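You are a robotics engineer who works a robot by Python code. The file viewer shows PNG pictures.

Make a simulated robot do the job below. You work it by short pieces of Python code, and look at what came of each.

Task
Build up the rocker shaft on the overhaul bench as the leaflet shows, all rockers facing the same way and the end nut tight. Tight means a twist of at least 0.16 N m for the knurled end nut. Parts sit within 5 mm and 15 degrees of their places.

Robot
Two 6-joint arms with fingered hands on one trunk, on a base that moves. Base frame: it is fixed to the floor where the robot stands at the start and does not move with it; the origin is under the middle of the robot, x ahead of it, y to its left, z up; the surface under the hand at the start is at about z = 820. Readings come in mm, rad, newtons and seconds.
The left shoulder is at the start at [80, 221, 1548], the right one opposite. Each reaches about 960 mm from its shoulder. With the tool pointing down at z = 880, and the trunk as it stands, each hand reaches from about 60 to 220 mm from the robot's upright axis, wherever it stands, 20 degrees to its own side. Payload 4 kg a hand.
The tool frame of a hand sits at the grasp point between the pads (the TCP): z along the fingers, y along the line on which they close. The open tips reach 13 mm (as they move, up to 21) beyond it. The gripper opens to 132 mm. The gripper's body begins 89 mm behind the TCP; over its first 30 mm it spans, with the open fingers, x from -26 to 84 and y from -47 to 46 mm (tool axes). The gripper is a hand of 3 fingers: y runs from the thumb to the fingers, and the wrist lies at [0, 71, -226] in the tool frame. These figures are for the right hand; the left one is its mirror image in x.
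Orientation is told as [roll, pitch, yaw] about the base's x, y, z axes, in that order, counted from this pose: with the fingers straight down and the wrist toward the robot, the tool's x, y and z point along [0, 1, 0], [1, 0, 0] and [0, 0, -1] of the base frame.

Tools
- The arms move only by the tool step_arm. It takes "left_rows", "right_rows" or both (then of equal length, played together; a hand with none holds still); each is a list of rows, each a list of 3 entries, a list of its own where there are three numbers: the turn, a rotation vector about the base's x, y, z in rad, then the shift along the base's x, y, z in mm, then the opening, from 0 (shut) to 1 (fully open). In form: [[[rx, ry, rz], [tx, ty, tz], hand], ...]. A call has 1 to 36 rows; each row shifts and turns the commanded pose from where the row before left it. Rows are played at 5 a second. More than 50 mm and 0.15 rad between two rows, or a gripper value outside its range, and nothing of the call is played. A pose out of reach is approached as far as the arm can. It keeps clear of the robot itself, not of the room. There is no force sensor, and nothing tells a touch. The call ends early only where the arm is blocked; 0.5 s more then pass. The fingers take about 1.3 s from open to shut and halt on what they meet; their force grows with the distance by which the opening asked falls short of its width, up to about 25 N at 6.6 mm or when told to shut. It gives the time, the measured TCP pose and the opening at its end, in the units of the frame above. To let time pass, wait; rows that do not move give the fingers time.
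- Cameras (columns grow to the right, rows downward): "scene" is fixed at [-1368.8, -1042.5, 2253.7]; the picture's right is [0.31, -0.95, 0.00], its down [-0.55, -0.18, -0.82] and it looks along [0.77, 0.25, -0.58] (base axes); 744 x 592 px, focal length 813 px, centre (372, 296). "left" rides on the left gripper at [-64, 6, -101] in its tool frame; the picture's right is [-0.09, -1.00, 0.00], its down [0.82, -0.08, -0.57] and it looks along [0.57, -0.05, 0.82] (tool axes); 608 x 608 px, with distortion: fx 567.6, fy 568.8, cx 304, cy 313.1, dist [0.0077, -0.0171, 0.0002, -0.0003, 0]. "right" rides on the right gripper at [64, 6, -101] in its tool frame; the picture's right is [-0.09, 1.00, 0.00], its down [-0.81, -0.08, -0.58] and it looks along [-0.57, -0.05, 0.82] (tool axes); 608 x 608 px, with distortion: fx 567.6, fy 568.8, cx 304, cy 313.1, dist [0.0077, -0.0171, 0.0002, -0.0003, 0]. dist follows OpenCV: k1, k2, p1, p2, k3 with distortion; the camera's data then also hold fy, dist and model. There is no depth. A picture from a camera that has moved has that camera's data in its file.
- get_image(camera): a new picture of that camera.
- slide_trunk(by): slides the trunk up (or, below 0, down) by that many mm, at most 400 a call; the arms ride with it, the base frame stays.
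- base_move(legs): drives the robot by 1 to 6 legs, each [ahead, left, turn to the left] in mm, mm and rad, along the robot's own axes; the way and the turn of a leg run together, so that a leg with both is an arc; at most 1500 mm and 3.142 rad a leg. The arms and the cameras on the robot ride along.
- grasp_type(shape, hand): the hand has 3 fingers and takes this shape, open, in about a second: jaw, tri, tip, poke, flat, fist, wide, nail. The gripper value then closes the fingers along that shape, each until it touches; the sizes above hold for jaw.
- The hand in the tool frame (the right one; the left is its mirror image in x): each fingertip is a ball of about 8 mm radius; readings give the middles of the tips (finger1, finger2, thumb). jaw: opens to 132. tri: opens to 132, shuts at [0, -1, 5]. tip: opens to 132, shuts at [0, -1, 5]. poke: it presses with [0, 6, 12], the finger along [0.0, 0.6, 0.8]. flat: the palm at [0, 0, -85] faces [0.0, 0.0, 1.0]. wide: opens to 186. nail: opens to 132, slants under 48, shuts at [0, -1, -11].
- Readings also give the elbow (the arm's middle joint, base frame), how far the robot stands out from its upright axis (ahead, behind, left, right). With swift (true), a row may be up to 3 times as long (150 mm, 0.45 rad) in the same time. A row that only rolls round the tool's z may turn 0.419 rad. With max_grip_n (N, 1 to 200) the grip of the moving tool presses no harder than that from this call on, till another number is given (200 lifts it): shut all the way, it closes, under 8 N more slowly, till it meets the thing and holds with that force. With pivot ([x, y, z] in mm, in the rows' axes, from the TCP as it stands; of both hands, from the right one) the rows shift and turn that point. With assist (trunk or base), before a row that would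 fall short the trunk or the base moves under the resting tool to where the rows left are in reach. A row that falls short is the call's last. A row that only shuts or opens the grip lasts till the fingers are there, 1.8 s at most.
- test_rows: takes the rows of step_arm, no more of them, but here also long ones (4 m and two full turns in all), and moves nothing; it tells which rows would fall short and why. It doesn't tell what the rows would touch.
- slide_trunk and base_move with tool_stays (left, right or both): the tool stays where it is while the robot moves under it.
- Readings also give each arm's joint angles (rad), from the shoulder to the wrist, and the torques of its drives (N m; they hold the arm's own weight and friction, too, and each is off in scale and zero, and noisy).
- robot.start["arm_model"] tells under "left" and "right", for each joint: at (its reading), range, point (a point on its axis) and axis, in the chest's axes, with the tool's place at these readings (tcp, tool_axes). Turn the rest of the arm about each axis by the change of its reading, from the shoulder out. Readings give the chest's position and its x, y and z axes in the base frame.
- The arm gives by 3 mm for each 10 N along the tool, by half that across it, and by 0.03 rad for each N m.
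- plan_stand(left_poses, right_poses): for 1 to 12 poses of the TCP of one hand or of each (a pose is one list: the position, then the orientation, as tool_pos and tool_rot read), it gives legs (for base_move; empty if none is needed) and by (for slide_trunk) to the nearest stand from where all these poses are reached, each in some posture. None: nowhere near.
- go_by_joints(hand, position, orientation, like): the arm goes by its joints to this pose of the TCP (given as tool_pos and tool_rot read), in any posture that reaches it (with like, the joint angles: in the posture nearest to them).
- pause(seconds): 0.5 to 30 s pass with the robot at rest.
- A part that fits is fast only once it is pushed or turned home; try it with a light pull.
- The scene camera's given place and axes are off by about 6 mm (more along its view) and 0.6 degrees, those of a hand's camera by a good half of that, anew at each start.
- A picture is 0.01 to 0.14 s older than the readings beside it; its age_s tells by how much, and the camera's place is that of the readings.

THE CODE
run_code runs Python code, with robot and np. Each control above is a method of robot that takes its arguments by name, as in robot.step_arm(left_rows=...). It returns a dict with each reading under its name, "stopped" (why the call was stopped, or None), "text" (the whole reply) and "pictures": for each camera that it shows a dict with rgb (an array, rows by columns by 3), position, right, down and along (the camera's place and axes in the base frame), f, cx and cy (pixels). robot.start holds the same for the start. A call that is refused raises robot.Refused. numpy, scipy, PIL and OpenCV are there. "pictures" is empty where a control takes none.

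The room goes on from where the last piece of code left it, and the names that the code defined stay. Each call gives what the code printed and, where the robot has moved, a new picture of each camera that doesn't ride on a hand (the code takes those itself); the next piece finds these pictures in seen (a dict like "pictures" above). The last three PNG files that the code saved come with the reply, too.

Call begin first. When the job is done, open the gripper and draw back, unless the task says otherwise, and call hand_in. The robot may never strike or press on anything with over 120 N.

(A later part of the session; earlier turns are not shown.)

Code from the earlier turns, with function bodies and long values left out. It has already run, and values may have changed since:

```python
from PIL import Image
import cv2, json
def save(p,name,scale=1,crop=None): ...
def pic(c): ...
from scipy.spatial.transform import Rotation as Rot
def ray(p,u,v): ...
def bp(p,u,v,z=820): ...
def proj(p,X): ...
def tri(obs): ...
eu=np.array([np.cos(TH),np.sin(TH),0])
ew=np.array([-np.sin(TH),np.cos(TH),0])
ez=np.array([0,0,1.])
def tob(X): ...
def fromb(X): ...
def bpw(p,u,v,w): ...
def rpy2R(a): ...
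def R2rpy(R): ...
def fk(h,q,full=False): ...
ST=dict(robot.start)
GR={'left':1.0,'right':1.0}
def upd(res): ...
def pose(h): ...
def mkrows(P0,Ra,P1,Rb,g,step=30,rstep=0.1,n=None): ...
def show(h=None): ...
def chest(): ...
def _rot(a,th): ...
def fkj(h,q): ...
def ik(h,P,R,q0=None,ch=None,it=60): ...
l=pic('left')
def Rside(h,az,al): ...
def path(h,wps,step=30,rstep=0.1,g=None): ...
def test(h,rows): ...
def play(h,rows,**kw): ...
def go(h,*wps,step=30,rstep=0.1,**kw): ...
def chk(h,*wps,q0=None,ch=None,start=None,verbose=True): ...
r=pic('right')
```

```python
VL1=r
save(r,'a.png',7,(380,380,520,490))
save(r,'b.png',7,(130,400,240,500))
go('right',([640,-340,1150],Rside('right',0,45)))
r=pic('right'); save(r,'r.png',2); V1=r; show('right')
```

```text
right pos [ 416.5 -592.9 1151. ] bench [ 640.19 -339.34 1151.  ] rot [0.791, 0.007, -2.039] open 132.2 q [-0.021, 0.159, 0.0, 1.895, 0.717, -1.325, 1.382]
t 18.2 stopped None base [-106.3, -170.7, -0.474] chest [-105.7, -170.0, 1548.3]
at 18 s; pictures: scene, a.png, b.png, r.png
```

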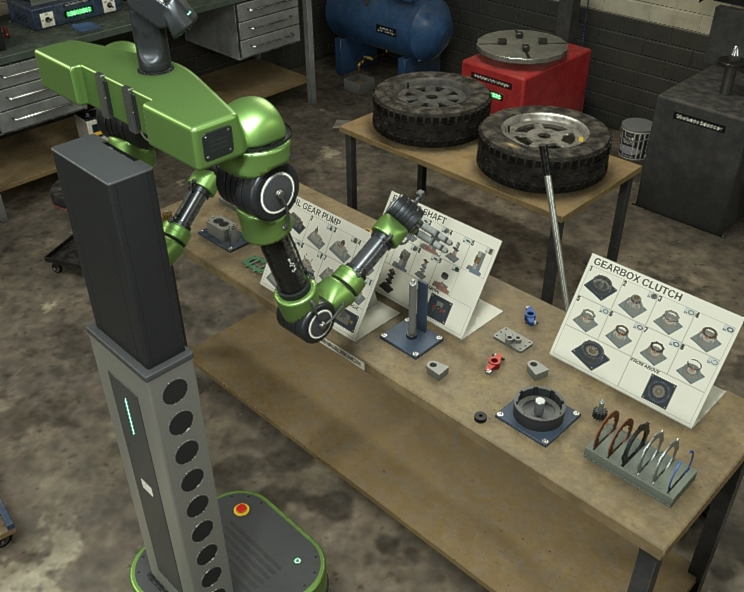

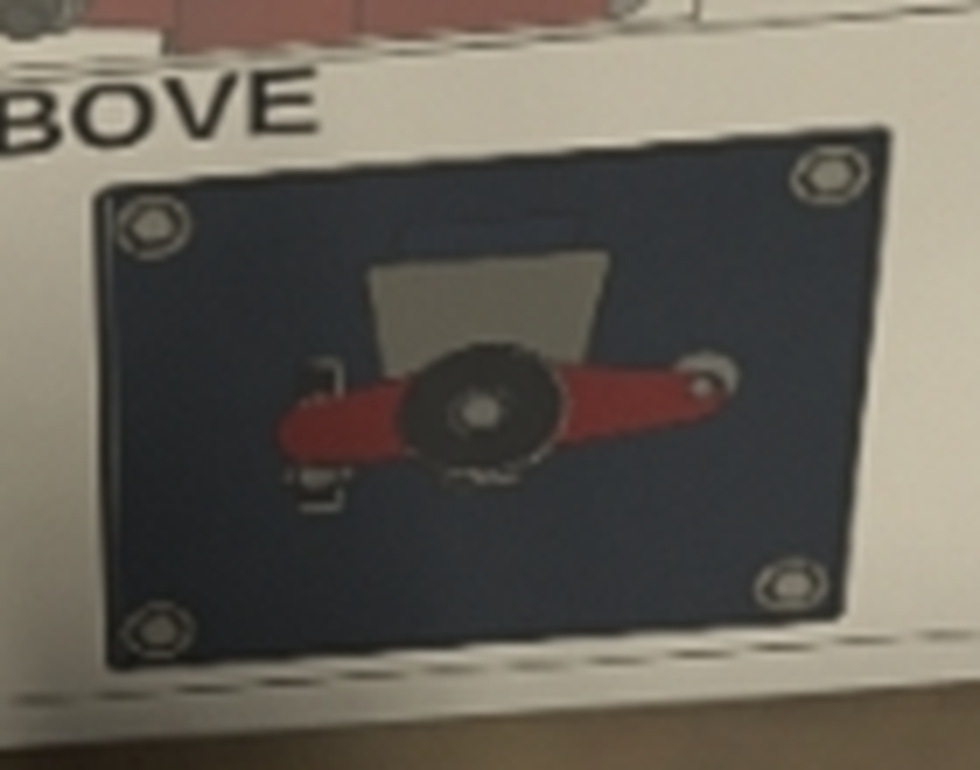

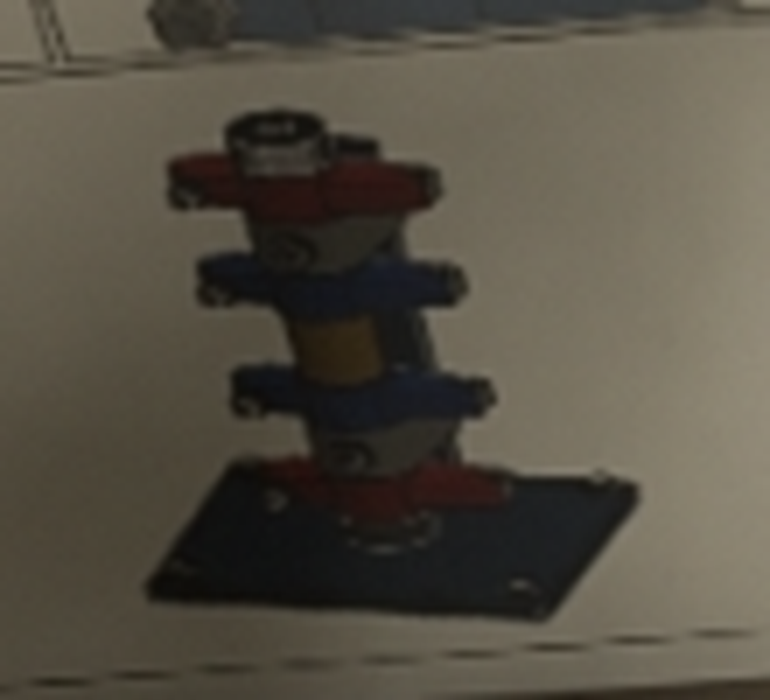

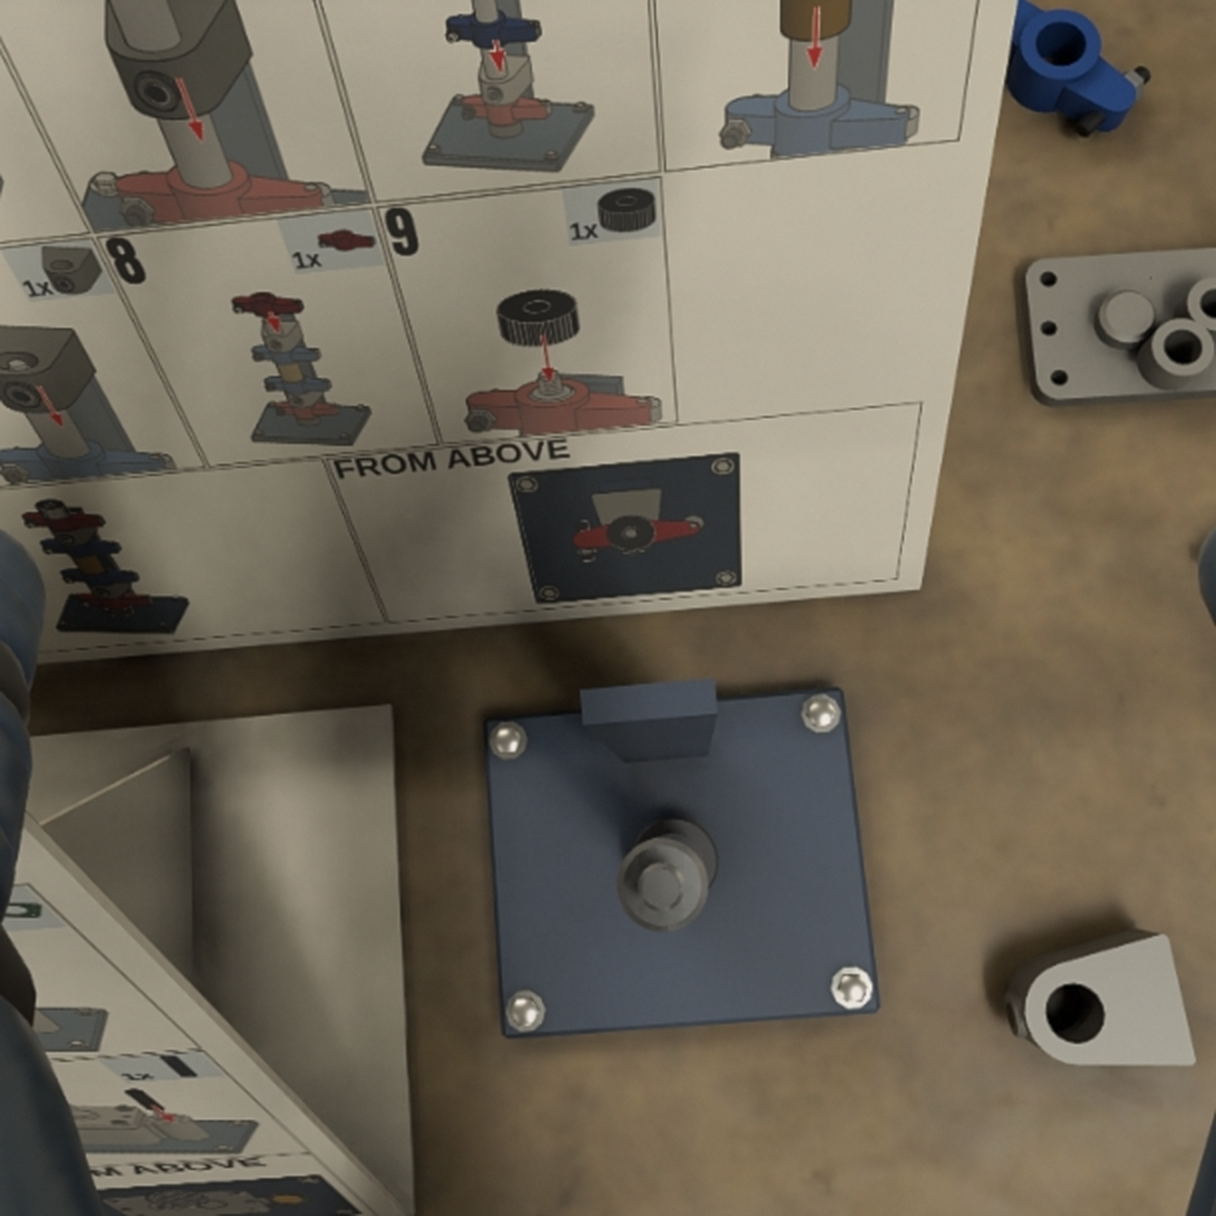

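```python
go('right',([640,-480,1150],Rside('right',0,40)))
V2=pic('right'); save(V2,'a.png',2)
go('right',([600,-640,1150],Rside('right',0,38)))
V3=pic('right'); save(V3,'b.png',2)
go('right',([740,-560,1150],Rside('right',0,50)))
V4=pic('right'); save(V4,'c.png',2); show('right')
```

```text
right pos [ 406.9 -837.3 1150.6] bench [ 742.54 -561.49 1150.6 ] rot [0.873, 0.0, -2.041] open 132.2 q [0.393, 0.489, 0.0, 1.375, 0.976, -1.431, 0.922]
t 24.1 stopped None base [-106.2, -170.7, -0.474] chest [-105.6, -172.2, 1548.7]
at 24 s; pictures: scene, a.png, b.png, c.png
```

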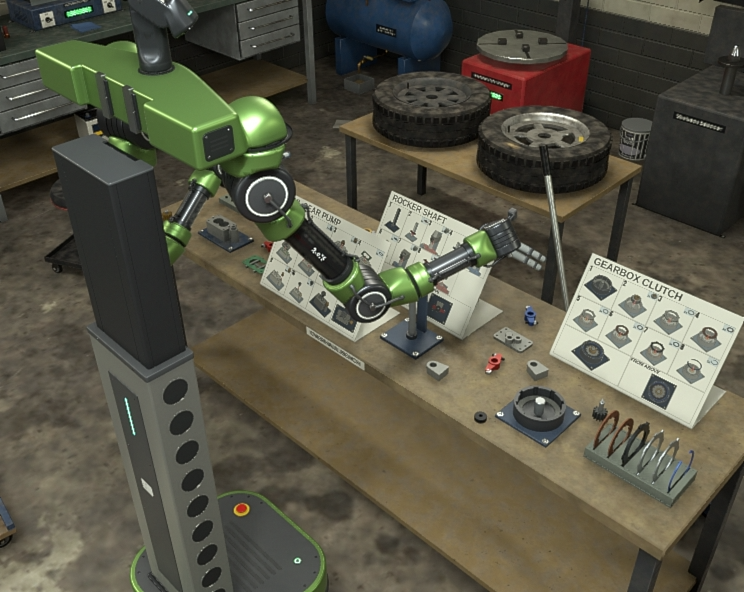

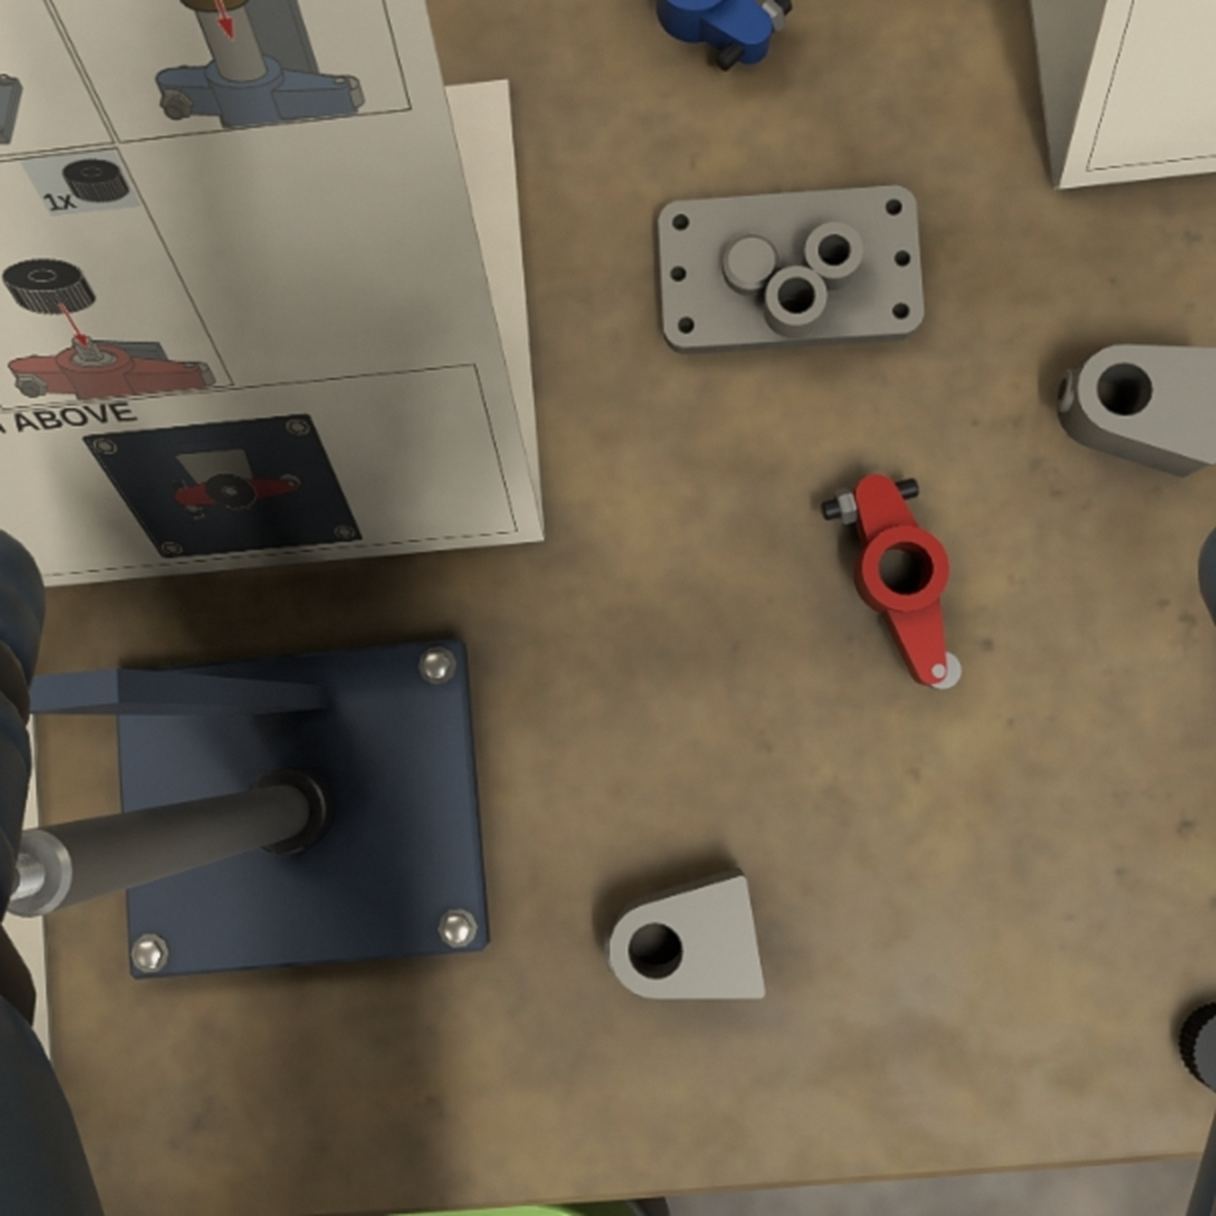

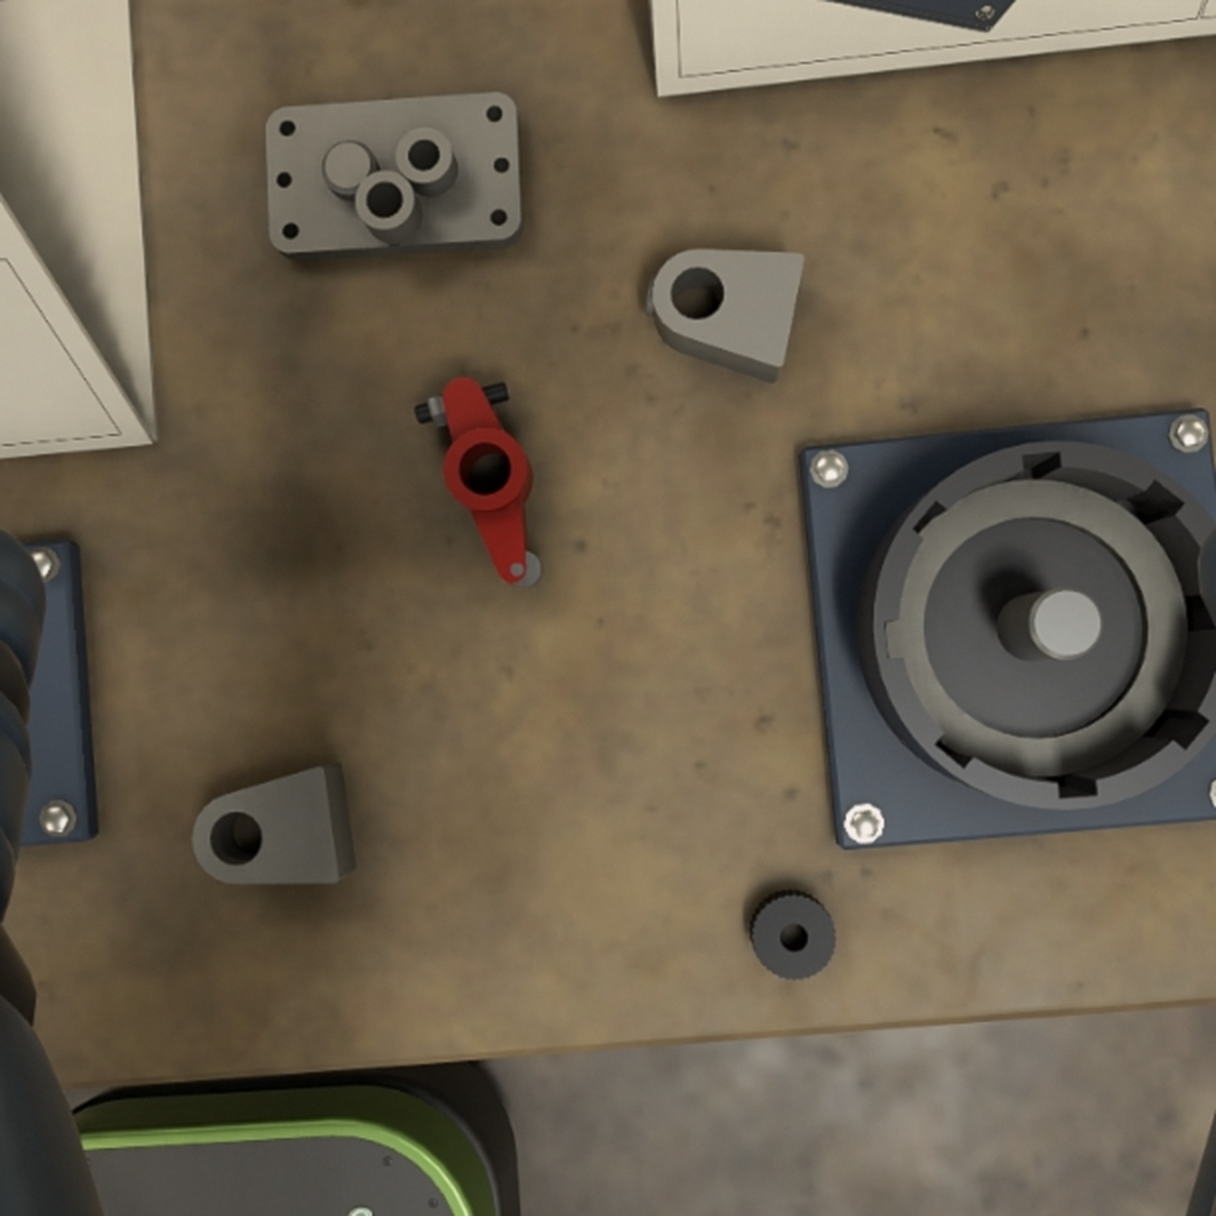

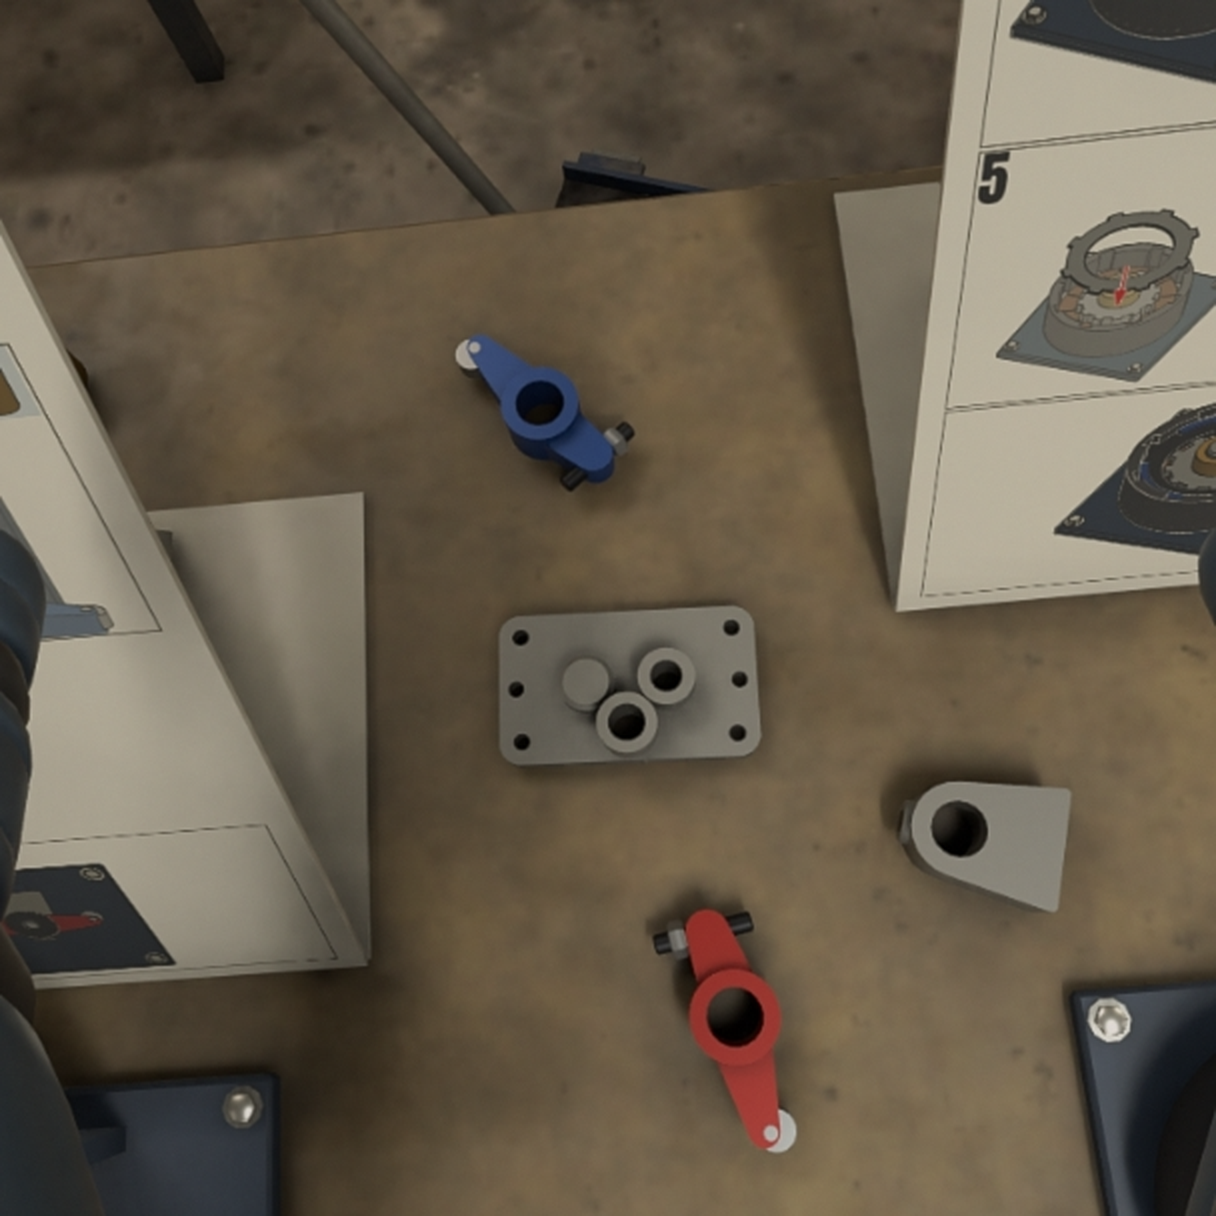

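```python
def T2(name,*obs):
    X,e=tri([(p,(u-0.5)/2,(v-0.5)/2) for p,u,v in obs]); print(name,tob(X),e); return tob(X)
T2('red bore',(V2,905,568),(V3,485,468),(V4,735,1015))
T2('red pin',(V2,938,671),(V3,517,569),(V4,771,1133))
T2('ped1 bore',(V1,1075,1013),(V2,655,950),(V3,235,838))
T2('ped2 bore',(V2,1124,388),(V3,697,293),(V4,959,828))
T2('blue bore',(V1,1061,43),(V4,540,402))
T2('leaf corner',(V1,921,589),(V2,543,540),(V3,157,442),(V4,369,964))
T2('gc corner',(V2,1059,188),(V3,659,96),(V4,897,611))
T2('bolt',(V1,821,712),(V2,437,664),(V3,42,564),(V4,242,1107))
T2('shaft top',(V1,660,885),(VL1,1125,1216))
T2('post top L',(V1,583,724),(VL1,994,1047))
T2('post top R',(V1,717,714),(VL1,1134,1036),(V2,118,709))
T2('post top R back',(V1,715,681),(VL1,1128,1001),(V2,117,669))
print(tob(bp(V3,793/2,936/2,832)),tob(bp(V4,80/2,370/2,840)))
for u,v in [(100,1085),(600,1047),(1200,1003)]: print('edge',tob(bp(V3,u/2,v/2,820)))
for z in (280,250,200): print('base front',tob(bp(V3,300/2,1090/2,z)),tob(bp(V3,450/2,1063/2,z-150)))
chk('right',([850,-450,1200],Rside('right',10,50)),([900,-380,1200],Rside('right',10,48)))
```

```text
red bore [ 674.14 -578.15  838.47] [array([ 1.2, -0.4]), array([0.5, 0.7]), array([-1.8, -0.2])]
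red pin [ 634.75 -587.27  835.37] [array([ 1.3, -0.2]), array([0.4, 0.7]), array([-1.8, -0.4])]
ped1 bore [ 541.16 -473.67  843.79] [array([-0.7,  0.2]), array([ 1.1, -0.3]), array([-0.6,  0.3])]
ped2 bore [ 733.75 -664.03  841.82] [array([1.3, 0.2]), array([0.3, 0.3]), array([-1.6, -0.5])]
blue bore [ 916.65 -520.47  839.11] [array([0.1, 0.6]), array([-0.2, -0.5])]
leaf corner [ 698.93 -442.29  822.09] [array([-0.9,  0. ]), array([ 2.7, -0.5]), array([-0.5,  1. ]), array([-1.5, -0.4])]
gc corner [ 821.2 -656.   822.7] [array([1.4, 0.1]), array([0.2, 0.6]), array([-1.5, -0.7])]
bolt [ 652.23 -398.1   832.19] [array([-0.4,  0.5]), array([ 1.9, -0.1]), array([-0.1,  0.4]), array([-1.6, -0.6])]
shaft top [ 602.1  -338.39 1017.01] [array([-0.7, -2.3]), array([1.3, 2.7])]
post top L [ 638.45 -322.71 1002.  ] [array([-0.2, -0.8]), array([0.4, 0.9])]
post top R [ 638.13 -354.26 1002.09] [array([0.3, 0.2]), array([0.8, 3. ]), array([-0.8, -2.8])]
post top R back [ 646.42 -354.61 1002.34] [array([ 0.6, -1.2]), array([-0.1,  1.5]), array([-0.5, -0.1])]
[ 488.86 -681.34  832.  ] [ 948.92 -324.55  840.  ]
edge [ 445.11 -404.83  820.  ]
edge [ 448.37 -604.54  820.  ]
edge [ 451.49 -833.61  820.  ]
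base front [ 258.4  -297.34  280.  ] [ 226.04 -397.75  130.  ]
base front [ 248.39 -286.89  250.  ] [ 216.49 -391.33  100.  ]
base front [ 231.7  -269.49  200.  ] [ 200.57 -380.63   50.  ]
[ 850 -450 1200] q [ 0.2   0.83  0.    0.9   0.99 -1.34  0.83] err 0.0 mar 0.59 maxjump 0.09 elbow [ 355. -481. 1325.] wrist [ 692. -550. 1345.]
[ 900 -380 1200] q [ 0.08  1.12  0.    0.35  1.02 -1.12  0.69] err 0.1 mar 0.32 maxjump 0.24 elbow [ 411. -451. 1421.] wrist [ 747. -479. 1351.]
at 24 s; pictures: none, as the robot has not moved
```

```python
go('right',([760,-520,1200],Rside('right',0,50)),([900,-380,1190],Rside('right',10,45)))
V5=pic('right'); save(V5,'a.png',2); show('right')
```

```text
right pos [ 628.  -746.9 1188.2] bench [ 898.55 -380.6  1188.2 ] rot [0.785, 0.002, -1.87] open 132.2 q [0.082, 1.178, 0.0, 0.234, 1.012, -1.112, 0.677]
t 26.9 stopped None base [-106.3, -170.7, -0.474] chest [-104.3, -171.4, 1549.9]
at 27 s; pictures: scene, a.png
```

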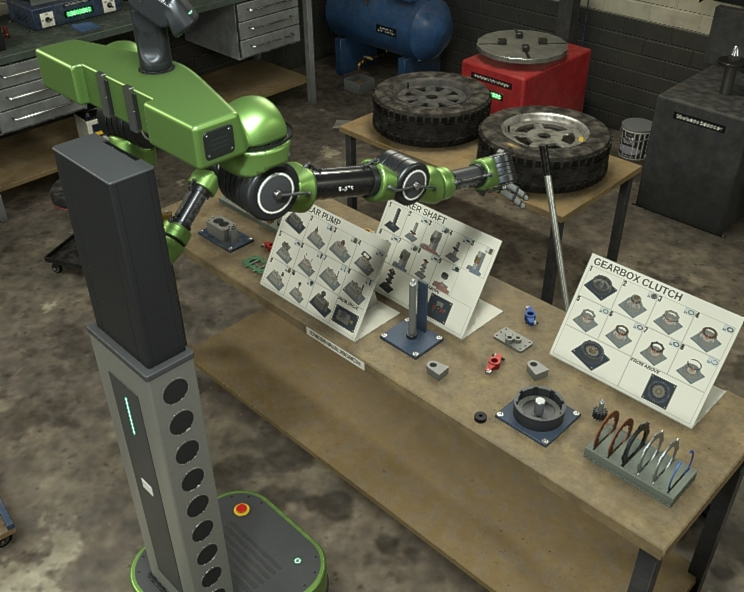

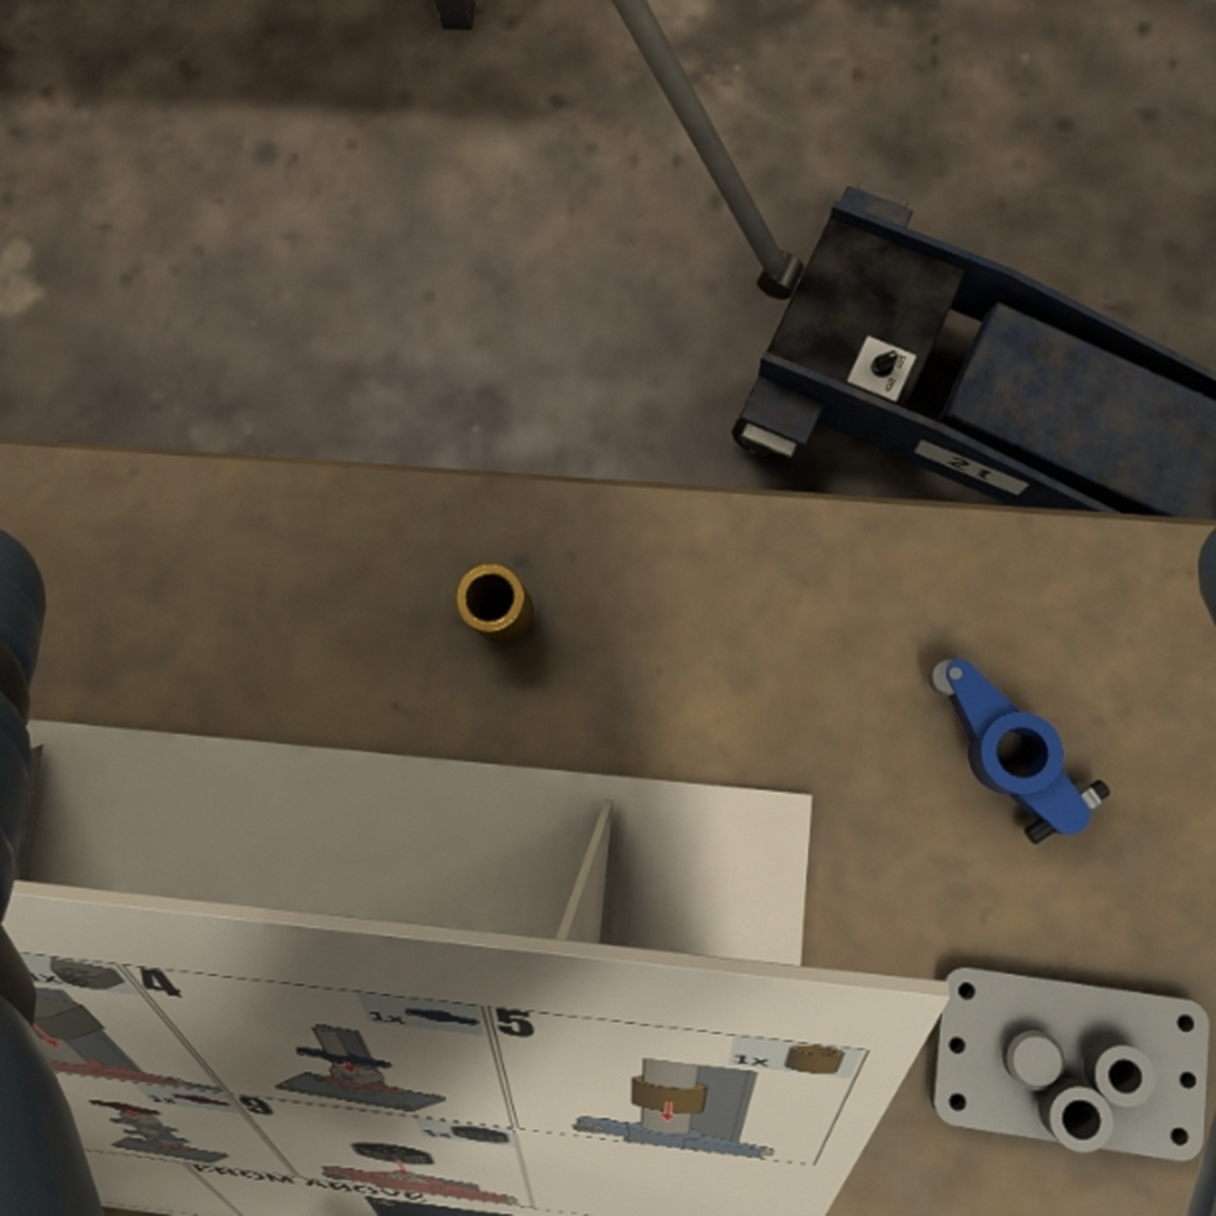

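```python
import time
T2('spacer?',(V5,491,598),(V4,60,365))
print(tob(bp(V5,491/2,598/2,852)))
T2('blue bore',(V1,1061,43),(V4,540,402),(V5,1022,752))
T2('blue pin',(V4,474,348),(V5,955,673))
T2('foot corner',(V4,362,493),(V5,811,796),(V2,509,81))
print('gusset',tob(bp(V5,610/2,802/2,823)),'top corner',tob(bp(V5,950/2,990/2,1085)), 'far edge',tob(bp(V5,300,240,820)))
go('right',([760,-480,1200],Rside('right',0,50)),([560,-420,1180],Rside('right',0,50)))
for sh in ['tri','tip','nail','jaw']:
    upd(robot.grasp_type(shape=sh,hand='right')); print(sh,ST['right_fingertips'],ST['right_opening'])
    for g in [0.4,0.2,0.1]:
        upd(robot.step_arm(right_rows=[[[0,0,0],[0,0,0],g]])); print('  ',g,ST['right_fingertips'],ST['right_opening'])
GR['right']=0.1
show()
```

```text
spacer? [ 965.15 -296.97  813.73] [array([ 3.3, -2.7]), array([-3.1,  2.9])]
[ 955.43 -301.99  852.  ]
blue bore [ 916.21 -520.15  839.53] [array([-0.1,  0.8]), array([-0.6, -0.2]), array([ 0.6, -0.3])]
blue pin [ 945.86 -493.07  834.46] [array([-0.1,  0.2]), array([ 0.1, -0.2])]
foot corner [ 890.67 -440.12  820.36] [array([-0.8, -0.1]), array([-0.2, -0.2]), array([1. , 0.2])]
gusset [ 878.97 -357.35  823.  ] top corner [ 849.44 -440.58 1085.  ] far edge [1018.55 -337.7   820.  ]
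tri [[11.8, 73.9, 5.1], [-11.5, 73.9, 5.2], [0.4, -75.0, 3.6]] 132.2
   0.4 [[12.4, 33.7, 5.0], [-12.8, 33.9, 4.8], [-0.3, -36.0, 4.0]] 52.6
   0.2 [[12.7, 20.1, 5.7], [-11.7, 19.8, 4.9], [0.4, -20.6, 4.1]] 25.8
   0.1 [[11.4, 13.8, 4.8], [-12.5, 13.0, 4.6], [-0.3, -14.4, 4.3]] 12.9
tip [[12.1, 71.7, 5.7], [-10.8, 71.8, 6.1], [-0.1, -74.4, 4.5]] 130.7
   0.4 [[11.6, 35.3, 6.2], [-12.0, 35.0, 6.4], [-0.4, -34.6, 4.1]] 52.0
   0.2 [[12.4, 20.3, 5.3], [-11.8, 20.0, 5.1], [0.5, -20.1, 2.9]] 24.7
   0.1 [[12.7, 12.4, 4.4], [-11.3, 12.4, 5.1], [0.4, -12.2, 3.1]] 12.6
nail [[12.1, 72.1, 5.8], [-11.8, 71.8, 6.0], [0.4, -73.5, 4.7]] 131.3
   0.4 [[11.8, 27.9, -7.2], [-12.0, 28.1, -7.2], [0.3, -25.5, -11.0]] 41.7
   0.2 [[11.8, 21.4, -10.0], [-12.1, 21.8, -10.7], [-0.2, -22.2, -12.0]] 26.1
   0.1 [[11.8, 14.4, -10.5], [-11.7, 14.7, -10.8], [-0.5, -15.5, -12.0]] 14.1
jaw [[12.0, 68.5, 6.1], [-11.8, 68.6, 5.9], [-0.4, -70.9, 4.9]] 128.2
   0.4 [[12.0, 33.7, 6.0], [-11.8, 34.2, 6.8], [-0.9, -34.7, 4.3]] 52.3
   0.2 [[11.9, 20.2, 4.5], [-12.0, 20.1, 3.6], [-0.2, -21.8, 3.1]] 28.1
   0.1 [[11.6, 11.4, 3.9], [-11.2, 11.5, 4.0], [0.1, -12.5, 2.6]] 11.7
left pos [ 480.7 -157.1 1215. ] bench [ 499.65   78.14 1215.  ] rot [-0.013, -1.352, -0.465] open 131.8 q [0.253, -0.278, 0.0, 2.429, 0.159, -1.513, -0.215]
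right pos [ 308.9 -626.5 1180.7] bench [ 559.56 -418.11 1180.7 ] rot [0.873, 0.002, -2.038] open 11.7 q [0.206, -0.037, 0.0, 2.18, 0.857, -1.466, 1.246]
t 53.6 stopped None base [-106.3, -170.7, -0.474] chest [-106.6, -168.9, 1549.2]
at 54 s; pictures: scene
```

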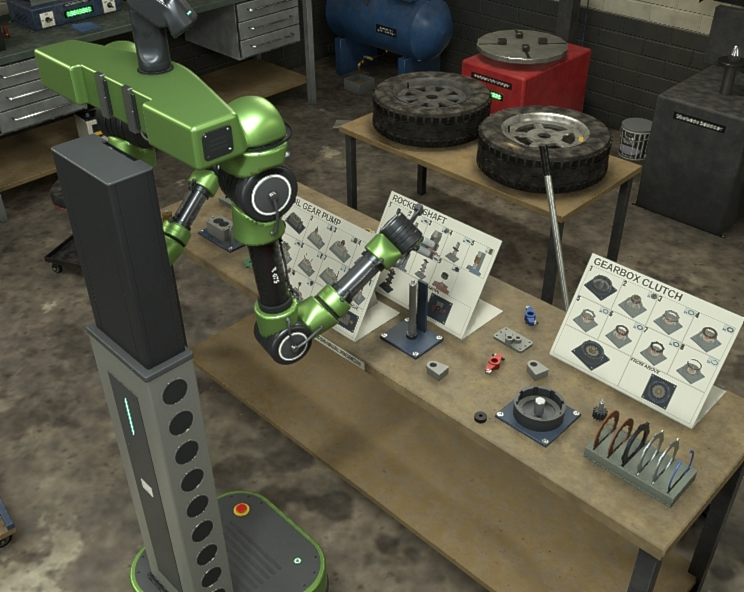

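```python
q,e,m=chk('left',([520,20,1250],Rside('left',-20,90)),([500,-110,1250],Rside('left',-85,105)))
if e<1:
    go('left',([520,20,1250],Rside('left',-20,90)),([500,-110,1250],Rside('left',-85,105)))
    l=pic('left'); r=pic('right'); show()
    def overlay_tool(p,h,name,sc=2):
        im=cv2.resize(np.ascontiguousarray(p['rgb']).astype('uint8'),None,fx=sc,fy=sc,interpolation=cv2.INTER_CUBIC)
        P,R=pose(h)
        def line(a,b,c):
            uv=(proj(p,[P+R@np.array(a,float),P+R@np.array(b,float)])+0.5)*sc
            cv2.line(im,tuple(uv[0].astype(int).tolist()),tuple(uv[1].astype(int).tolist()),c,1,cv2.LINE_AA)
        return im,line
    im,line=overlay_tool(l,'right','')
    for x in range(-50,101,25): line([x,0,25],[x,0,-250],(255,255,0) if x else (255,0,0))
    for z in range(-250,26,25): line([-50,0,z],[100,0,z],(255,255,0) if z%100 else (255,0,0))
    Image.fromarray(im).save('a.png'); save(r,'r.png',2)
```

```text
[ 520   20 1250] q [ 0.47 -0.17  0.    2.08  1.55 -1.52  0.34] err 0.0 mar 0.15 maxjump 0.08 elbow [  34.   11. 1173.] wrist [ 332.  164. 1250.]
[ 500 -110 1250] q [ 0.21  0.34  0.    1.27  1.91 -2.01  0.11] err 139.6 mar 0.00 maxjump 0.08 elbow [ 215.   56. 1209.] wrist [ 551.  128. 1187.]
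at 54 s; pictures: none, as the robot has not moved
```

```python
CAMT={'right':(np.array([64,6,-101.]),np.array([[-0.09,1,0],[-0.81,-0.08,-0.58],[-0.57,-0.05,0.82]]).T),
      'left':(np.array([-64,6,-101.]),np.array([[-0.09,-1,0],[0.82,-0.08,-0.57],[0.57,-0.05,0.82]]).T)}
for h in ['left','right']:
    p=pic(h); P,R=pose(h)
    Rc=R.T@np.stack([p['right'],p['down'],p['along']],1); U,S,Vt=np.linalg.svd(Rc)
    CAMT[h]=(R.T@(p['position']-P),U@Vt); print(CAMT[h])
def campose(h,C,T,roll):
    # bench coords -> TCP bench pos, R
    C=fromb(C);T=fromb(T); a=(T-C)/np.linalg.norm(T-C)
    rt=np.cross(a,ez); 
    rt=rt/np.linalg.norm(rt) if np.linalg.norm(rt)>1e-3 else -ew
    rt=Rot.from_rotvec(a*np.radians(roll)).apply(rt); dn=np.cross(a,rt)
    R=np.stack([rt,dn,a],1)@CAMT[h][1].T
    return tob(C-R@CAMT[h][0]),R
for C in [(400,-100,1280),(450,-100,1250),(450,-120,1300)]:
  for roll in [-120,-90,-60,-30,0,30,60,90]:
    Pb,R=campose('left',C,(500,-440,1230),roll)
    q,e,m=chk('left',(Pb,R),verbose=False)
    print(C,roll,np.round(Pb),q,round(e,1),round(m,2))
```

```text
(array([ -63.2 ,    6.07, -100.42]), array([[-0.09,  0.81,  0.57],
       [-1.  , -0.08, -0.05],
       [-0.  , -0.58,  0.82]]))
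(array([  62.94,    5.14, -101.14]), array([[-0.09, -0.81, -0.57],
       [ 1.  , -0.08, -0.05],
       [-0.  , -0.58,  0.82]]))
(400, -100, 1280) -120 [ 438. -211. 1261.] [-0.46 -0.41  0.    2.39  0.42 -0.16 -3.  ] 89.6 0.0
(400, -100, 1280) -90 [ 439. -211. 1263.] [-0.37 -0.43  0.    2.19  2.4  -0.55  0.7 ] 0.1 0.11
(400, -100, 1280) -60 [ 438. -212. 1266.] [-0.23 -0.32  0.    1.97  2.33 -1.11  0.43] 0.0 0.13
(400, -100, 1280) -30 [ 436. -213. 1268.] [-0.12 -0.16  0.    1.78  2.17 -1.58  0.16] 0.0 0.13
(400, -100, 1280) 0 [ 433. -214. 1269.] [-0.05  0.01  0.    1.66  1.93 -1.91 -0.16] 0.0 0.05
(400, -100, 1280) 30 [ 430. -214. 1268.] [-0.03  0.15  0.    1.64  1.62 -2.01 -0.53] 38.7 0.0
(400, -100, 1280) 60 [ 428. -215. 1266.] [-0.03  0.24  0.    1.73  1.27 -2.01 -0.92] 66.5 0.0
(400, -100, 1280) 90 [ 428. -214. 1263.] [-0.07  0.27  0.    1.9   0.92 -2.01 -1.3 ] 54.6 0.0
(450, -100, 1250) -120 [ 472. -216. 1240.] [ 0.1  -0.39  0.    1.91 -2.86 -0.84  1.49] 473.1 0.0
(450, -100, 1250) -90 [ 473. -216. 1243.] [-0.25 -0.29  0.    1.98  2.38 -0.8   0.87] 0.0 0.13
(450, -100, 1250) -60 [ 472. -217. 1246.] [-0.18 -0.16  0.    1.73  2.39 -1.33  0.48] 0.0 0.11
(450, -100, 1250) -30 [ 470. -217. 1248.] [-0.12  0.02  0.    1.48  2.24 -1.77  0.13] 0.0 0.08
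(450, -100, 1250) 0 [ 467. -218. 1249.] [-0.08  0.2   0.    1.32  1.96 -2.01 -0.29] 27.1 0.0
(450, -100, 1250) 30 [ 464. -218. 1248.] [-0.05  0.34  0.    1.28  1.58 -2.01 -0.76] 79.1 0.0
(450, -100, 1250) 60 [ 462. -218. 1246.] [-0.06  0.39  0.    1.4   1.23 -2.01 -1.18] 72.8 0.0
(450, -100, 1250) 90 [ 461. -218. 1243.] [-0.08  0.38  0.    1.62  0.93 -2.01 -1.53] 33.6 0.0
(450, -120, 1300) -120 [ 473. -233. 1272.] [-0.37 -0.24  0.    2.33  0.8  -0.42  2.66] 0.1 0.1
(450, -120, 1300) -90 [ 474. -234. 1275.] [-0.29 -0.27  0.    2.15  2.01 -0.63  1.16] 0.0 0.12
(450, -120, 1300) -60 [ 473. -234. 1278.] [-0.19 -0.17  0.    1.92  2.19 -1.16  0.66] 0.0 0.11
(450, -120, 1300) -30 [ 471. -235. 1280.] [-0.12 -0.    0.    1.7   2.11 -1.64  0.32] 0.0 0.06
(450, -120, 1300) 0 [ 468. -236. 1281.] [-0.09  0.18  0.    1.53  1.91 -1.99 -0.06] 4.4 0.0
(450, -120, 1300) 30 [ 465. -236. 1280.] [-0.08  0.34  0.    1.46  1.59 -2.01 -0.5 ] 74.9 0.0
(450, -120, 1300) 60 [ 463. -236. 1278.] [-0.09  0.43  0.    1.53  1.22 -2.01 -0.95] 100.8 0.0
(450, -120, 1300) 90 [ 462. -235. 1275.] [-0.13  0.46  0.    1.69  0.87 -2.01 -1.36] 82.7 0.0
at 54 s; pictures: none, as the robot has not moved
```

```python
Pb,R=campose('left',(420,-90,1290),(500,-440,1230),-60)
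go('left',(Pb,R))
l=pic('left'); r=pic('right'); show()
def overlay_tool(p,h,sc=2):
    im=cv2.resize(np.ascontiguousarray(p['rgb']).astype('uint8'),None,fx=sc,fy=sc,interpolation=cv2.INTER_CUBIC)
    P,R=pose(h)
    def line(a,b,c):
        uv=(proj(p,[P+R@np.array(a,float),P+R@np.array(b,float)])+0.5)*sc
        cv2.line(im,tuple(uv[0].astype(int).tolist()),tuple(uv[1].astype(int).tolist()),c,1,cv2.LINE_AA)
    return im,line
im,line=overlay_tool(l,'right')
for x in range(-50,101,25): line([x,0,25],[x,0,-250],(255,255,0) if x else (255,0,0))
for z in range(-250,26,25): line([-50,0,z],[100,0,z],(255,255,0) if z%100 else (255,0,0))
Image.fromarray(im).save('a.png'); save(r,'r.png',2)
```

```text
left pos [ 310.5 -385.3 1273.5] bench [ 451.53 -202.45 1273.5 ] rot [-1.818, 0.935, 0.082] open 131.8 q [-0.14, -0.283, 0.0, 1.983, 2.255, -1.185, 0.585]
right pos [ 308.8 -626.7 1180.7] bench [ 559.56 -418.34 1180.7 ] rot [0.873, 0.002, -2.038] open 11.8 q [0.206, -0.037, 0.0, 2.18, 0.857, -1.466, 1.246]
t 59.2 stopped None base [-106.3, -170.7, -0.474] chest [-106.7, -169.2, 1549.2]
at 59 s; pictures: scene, a.png, r.png
```

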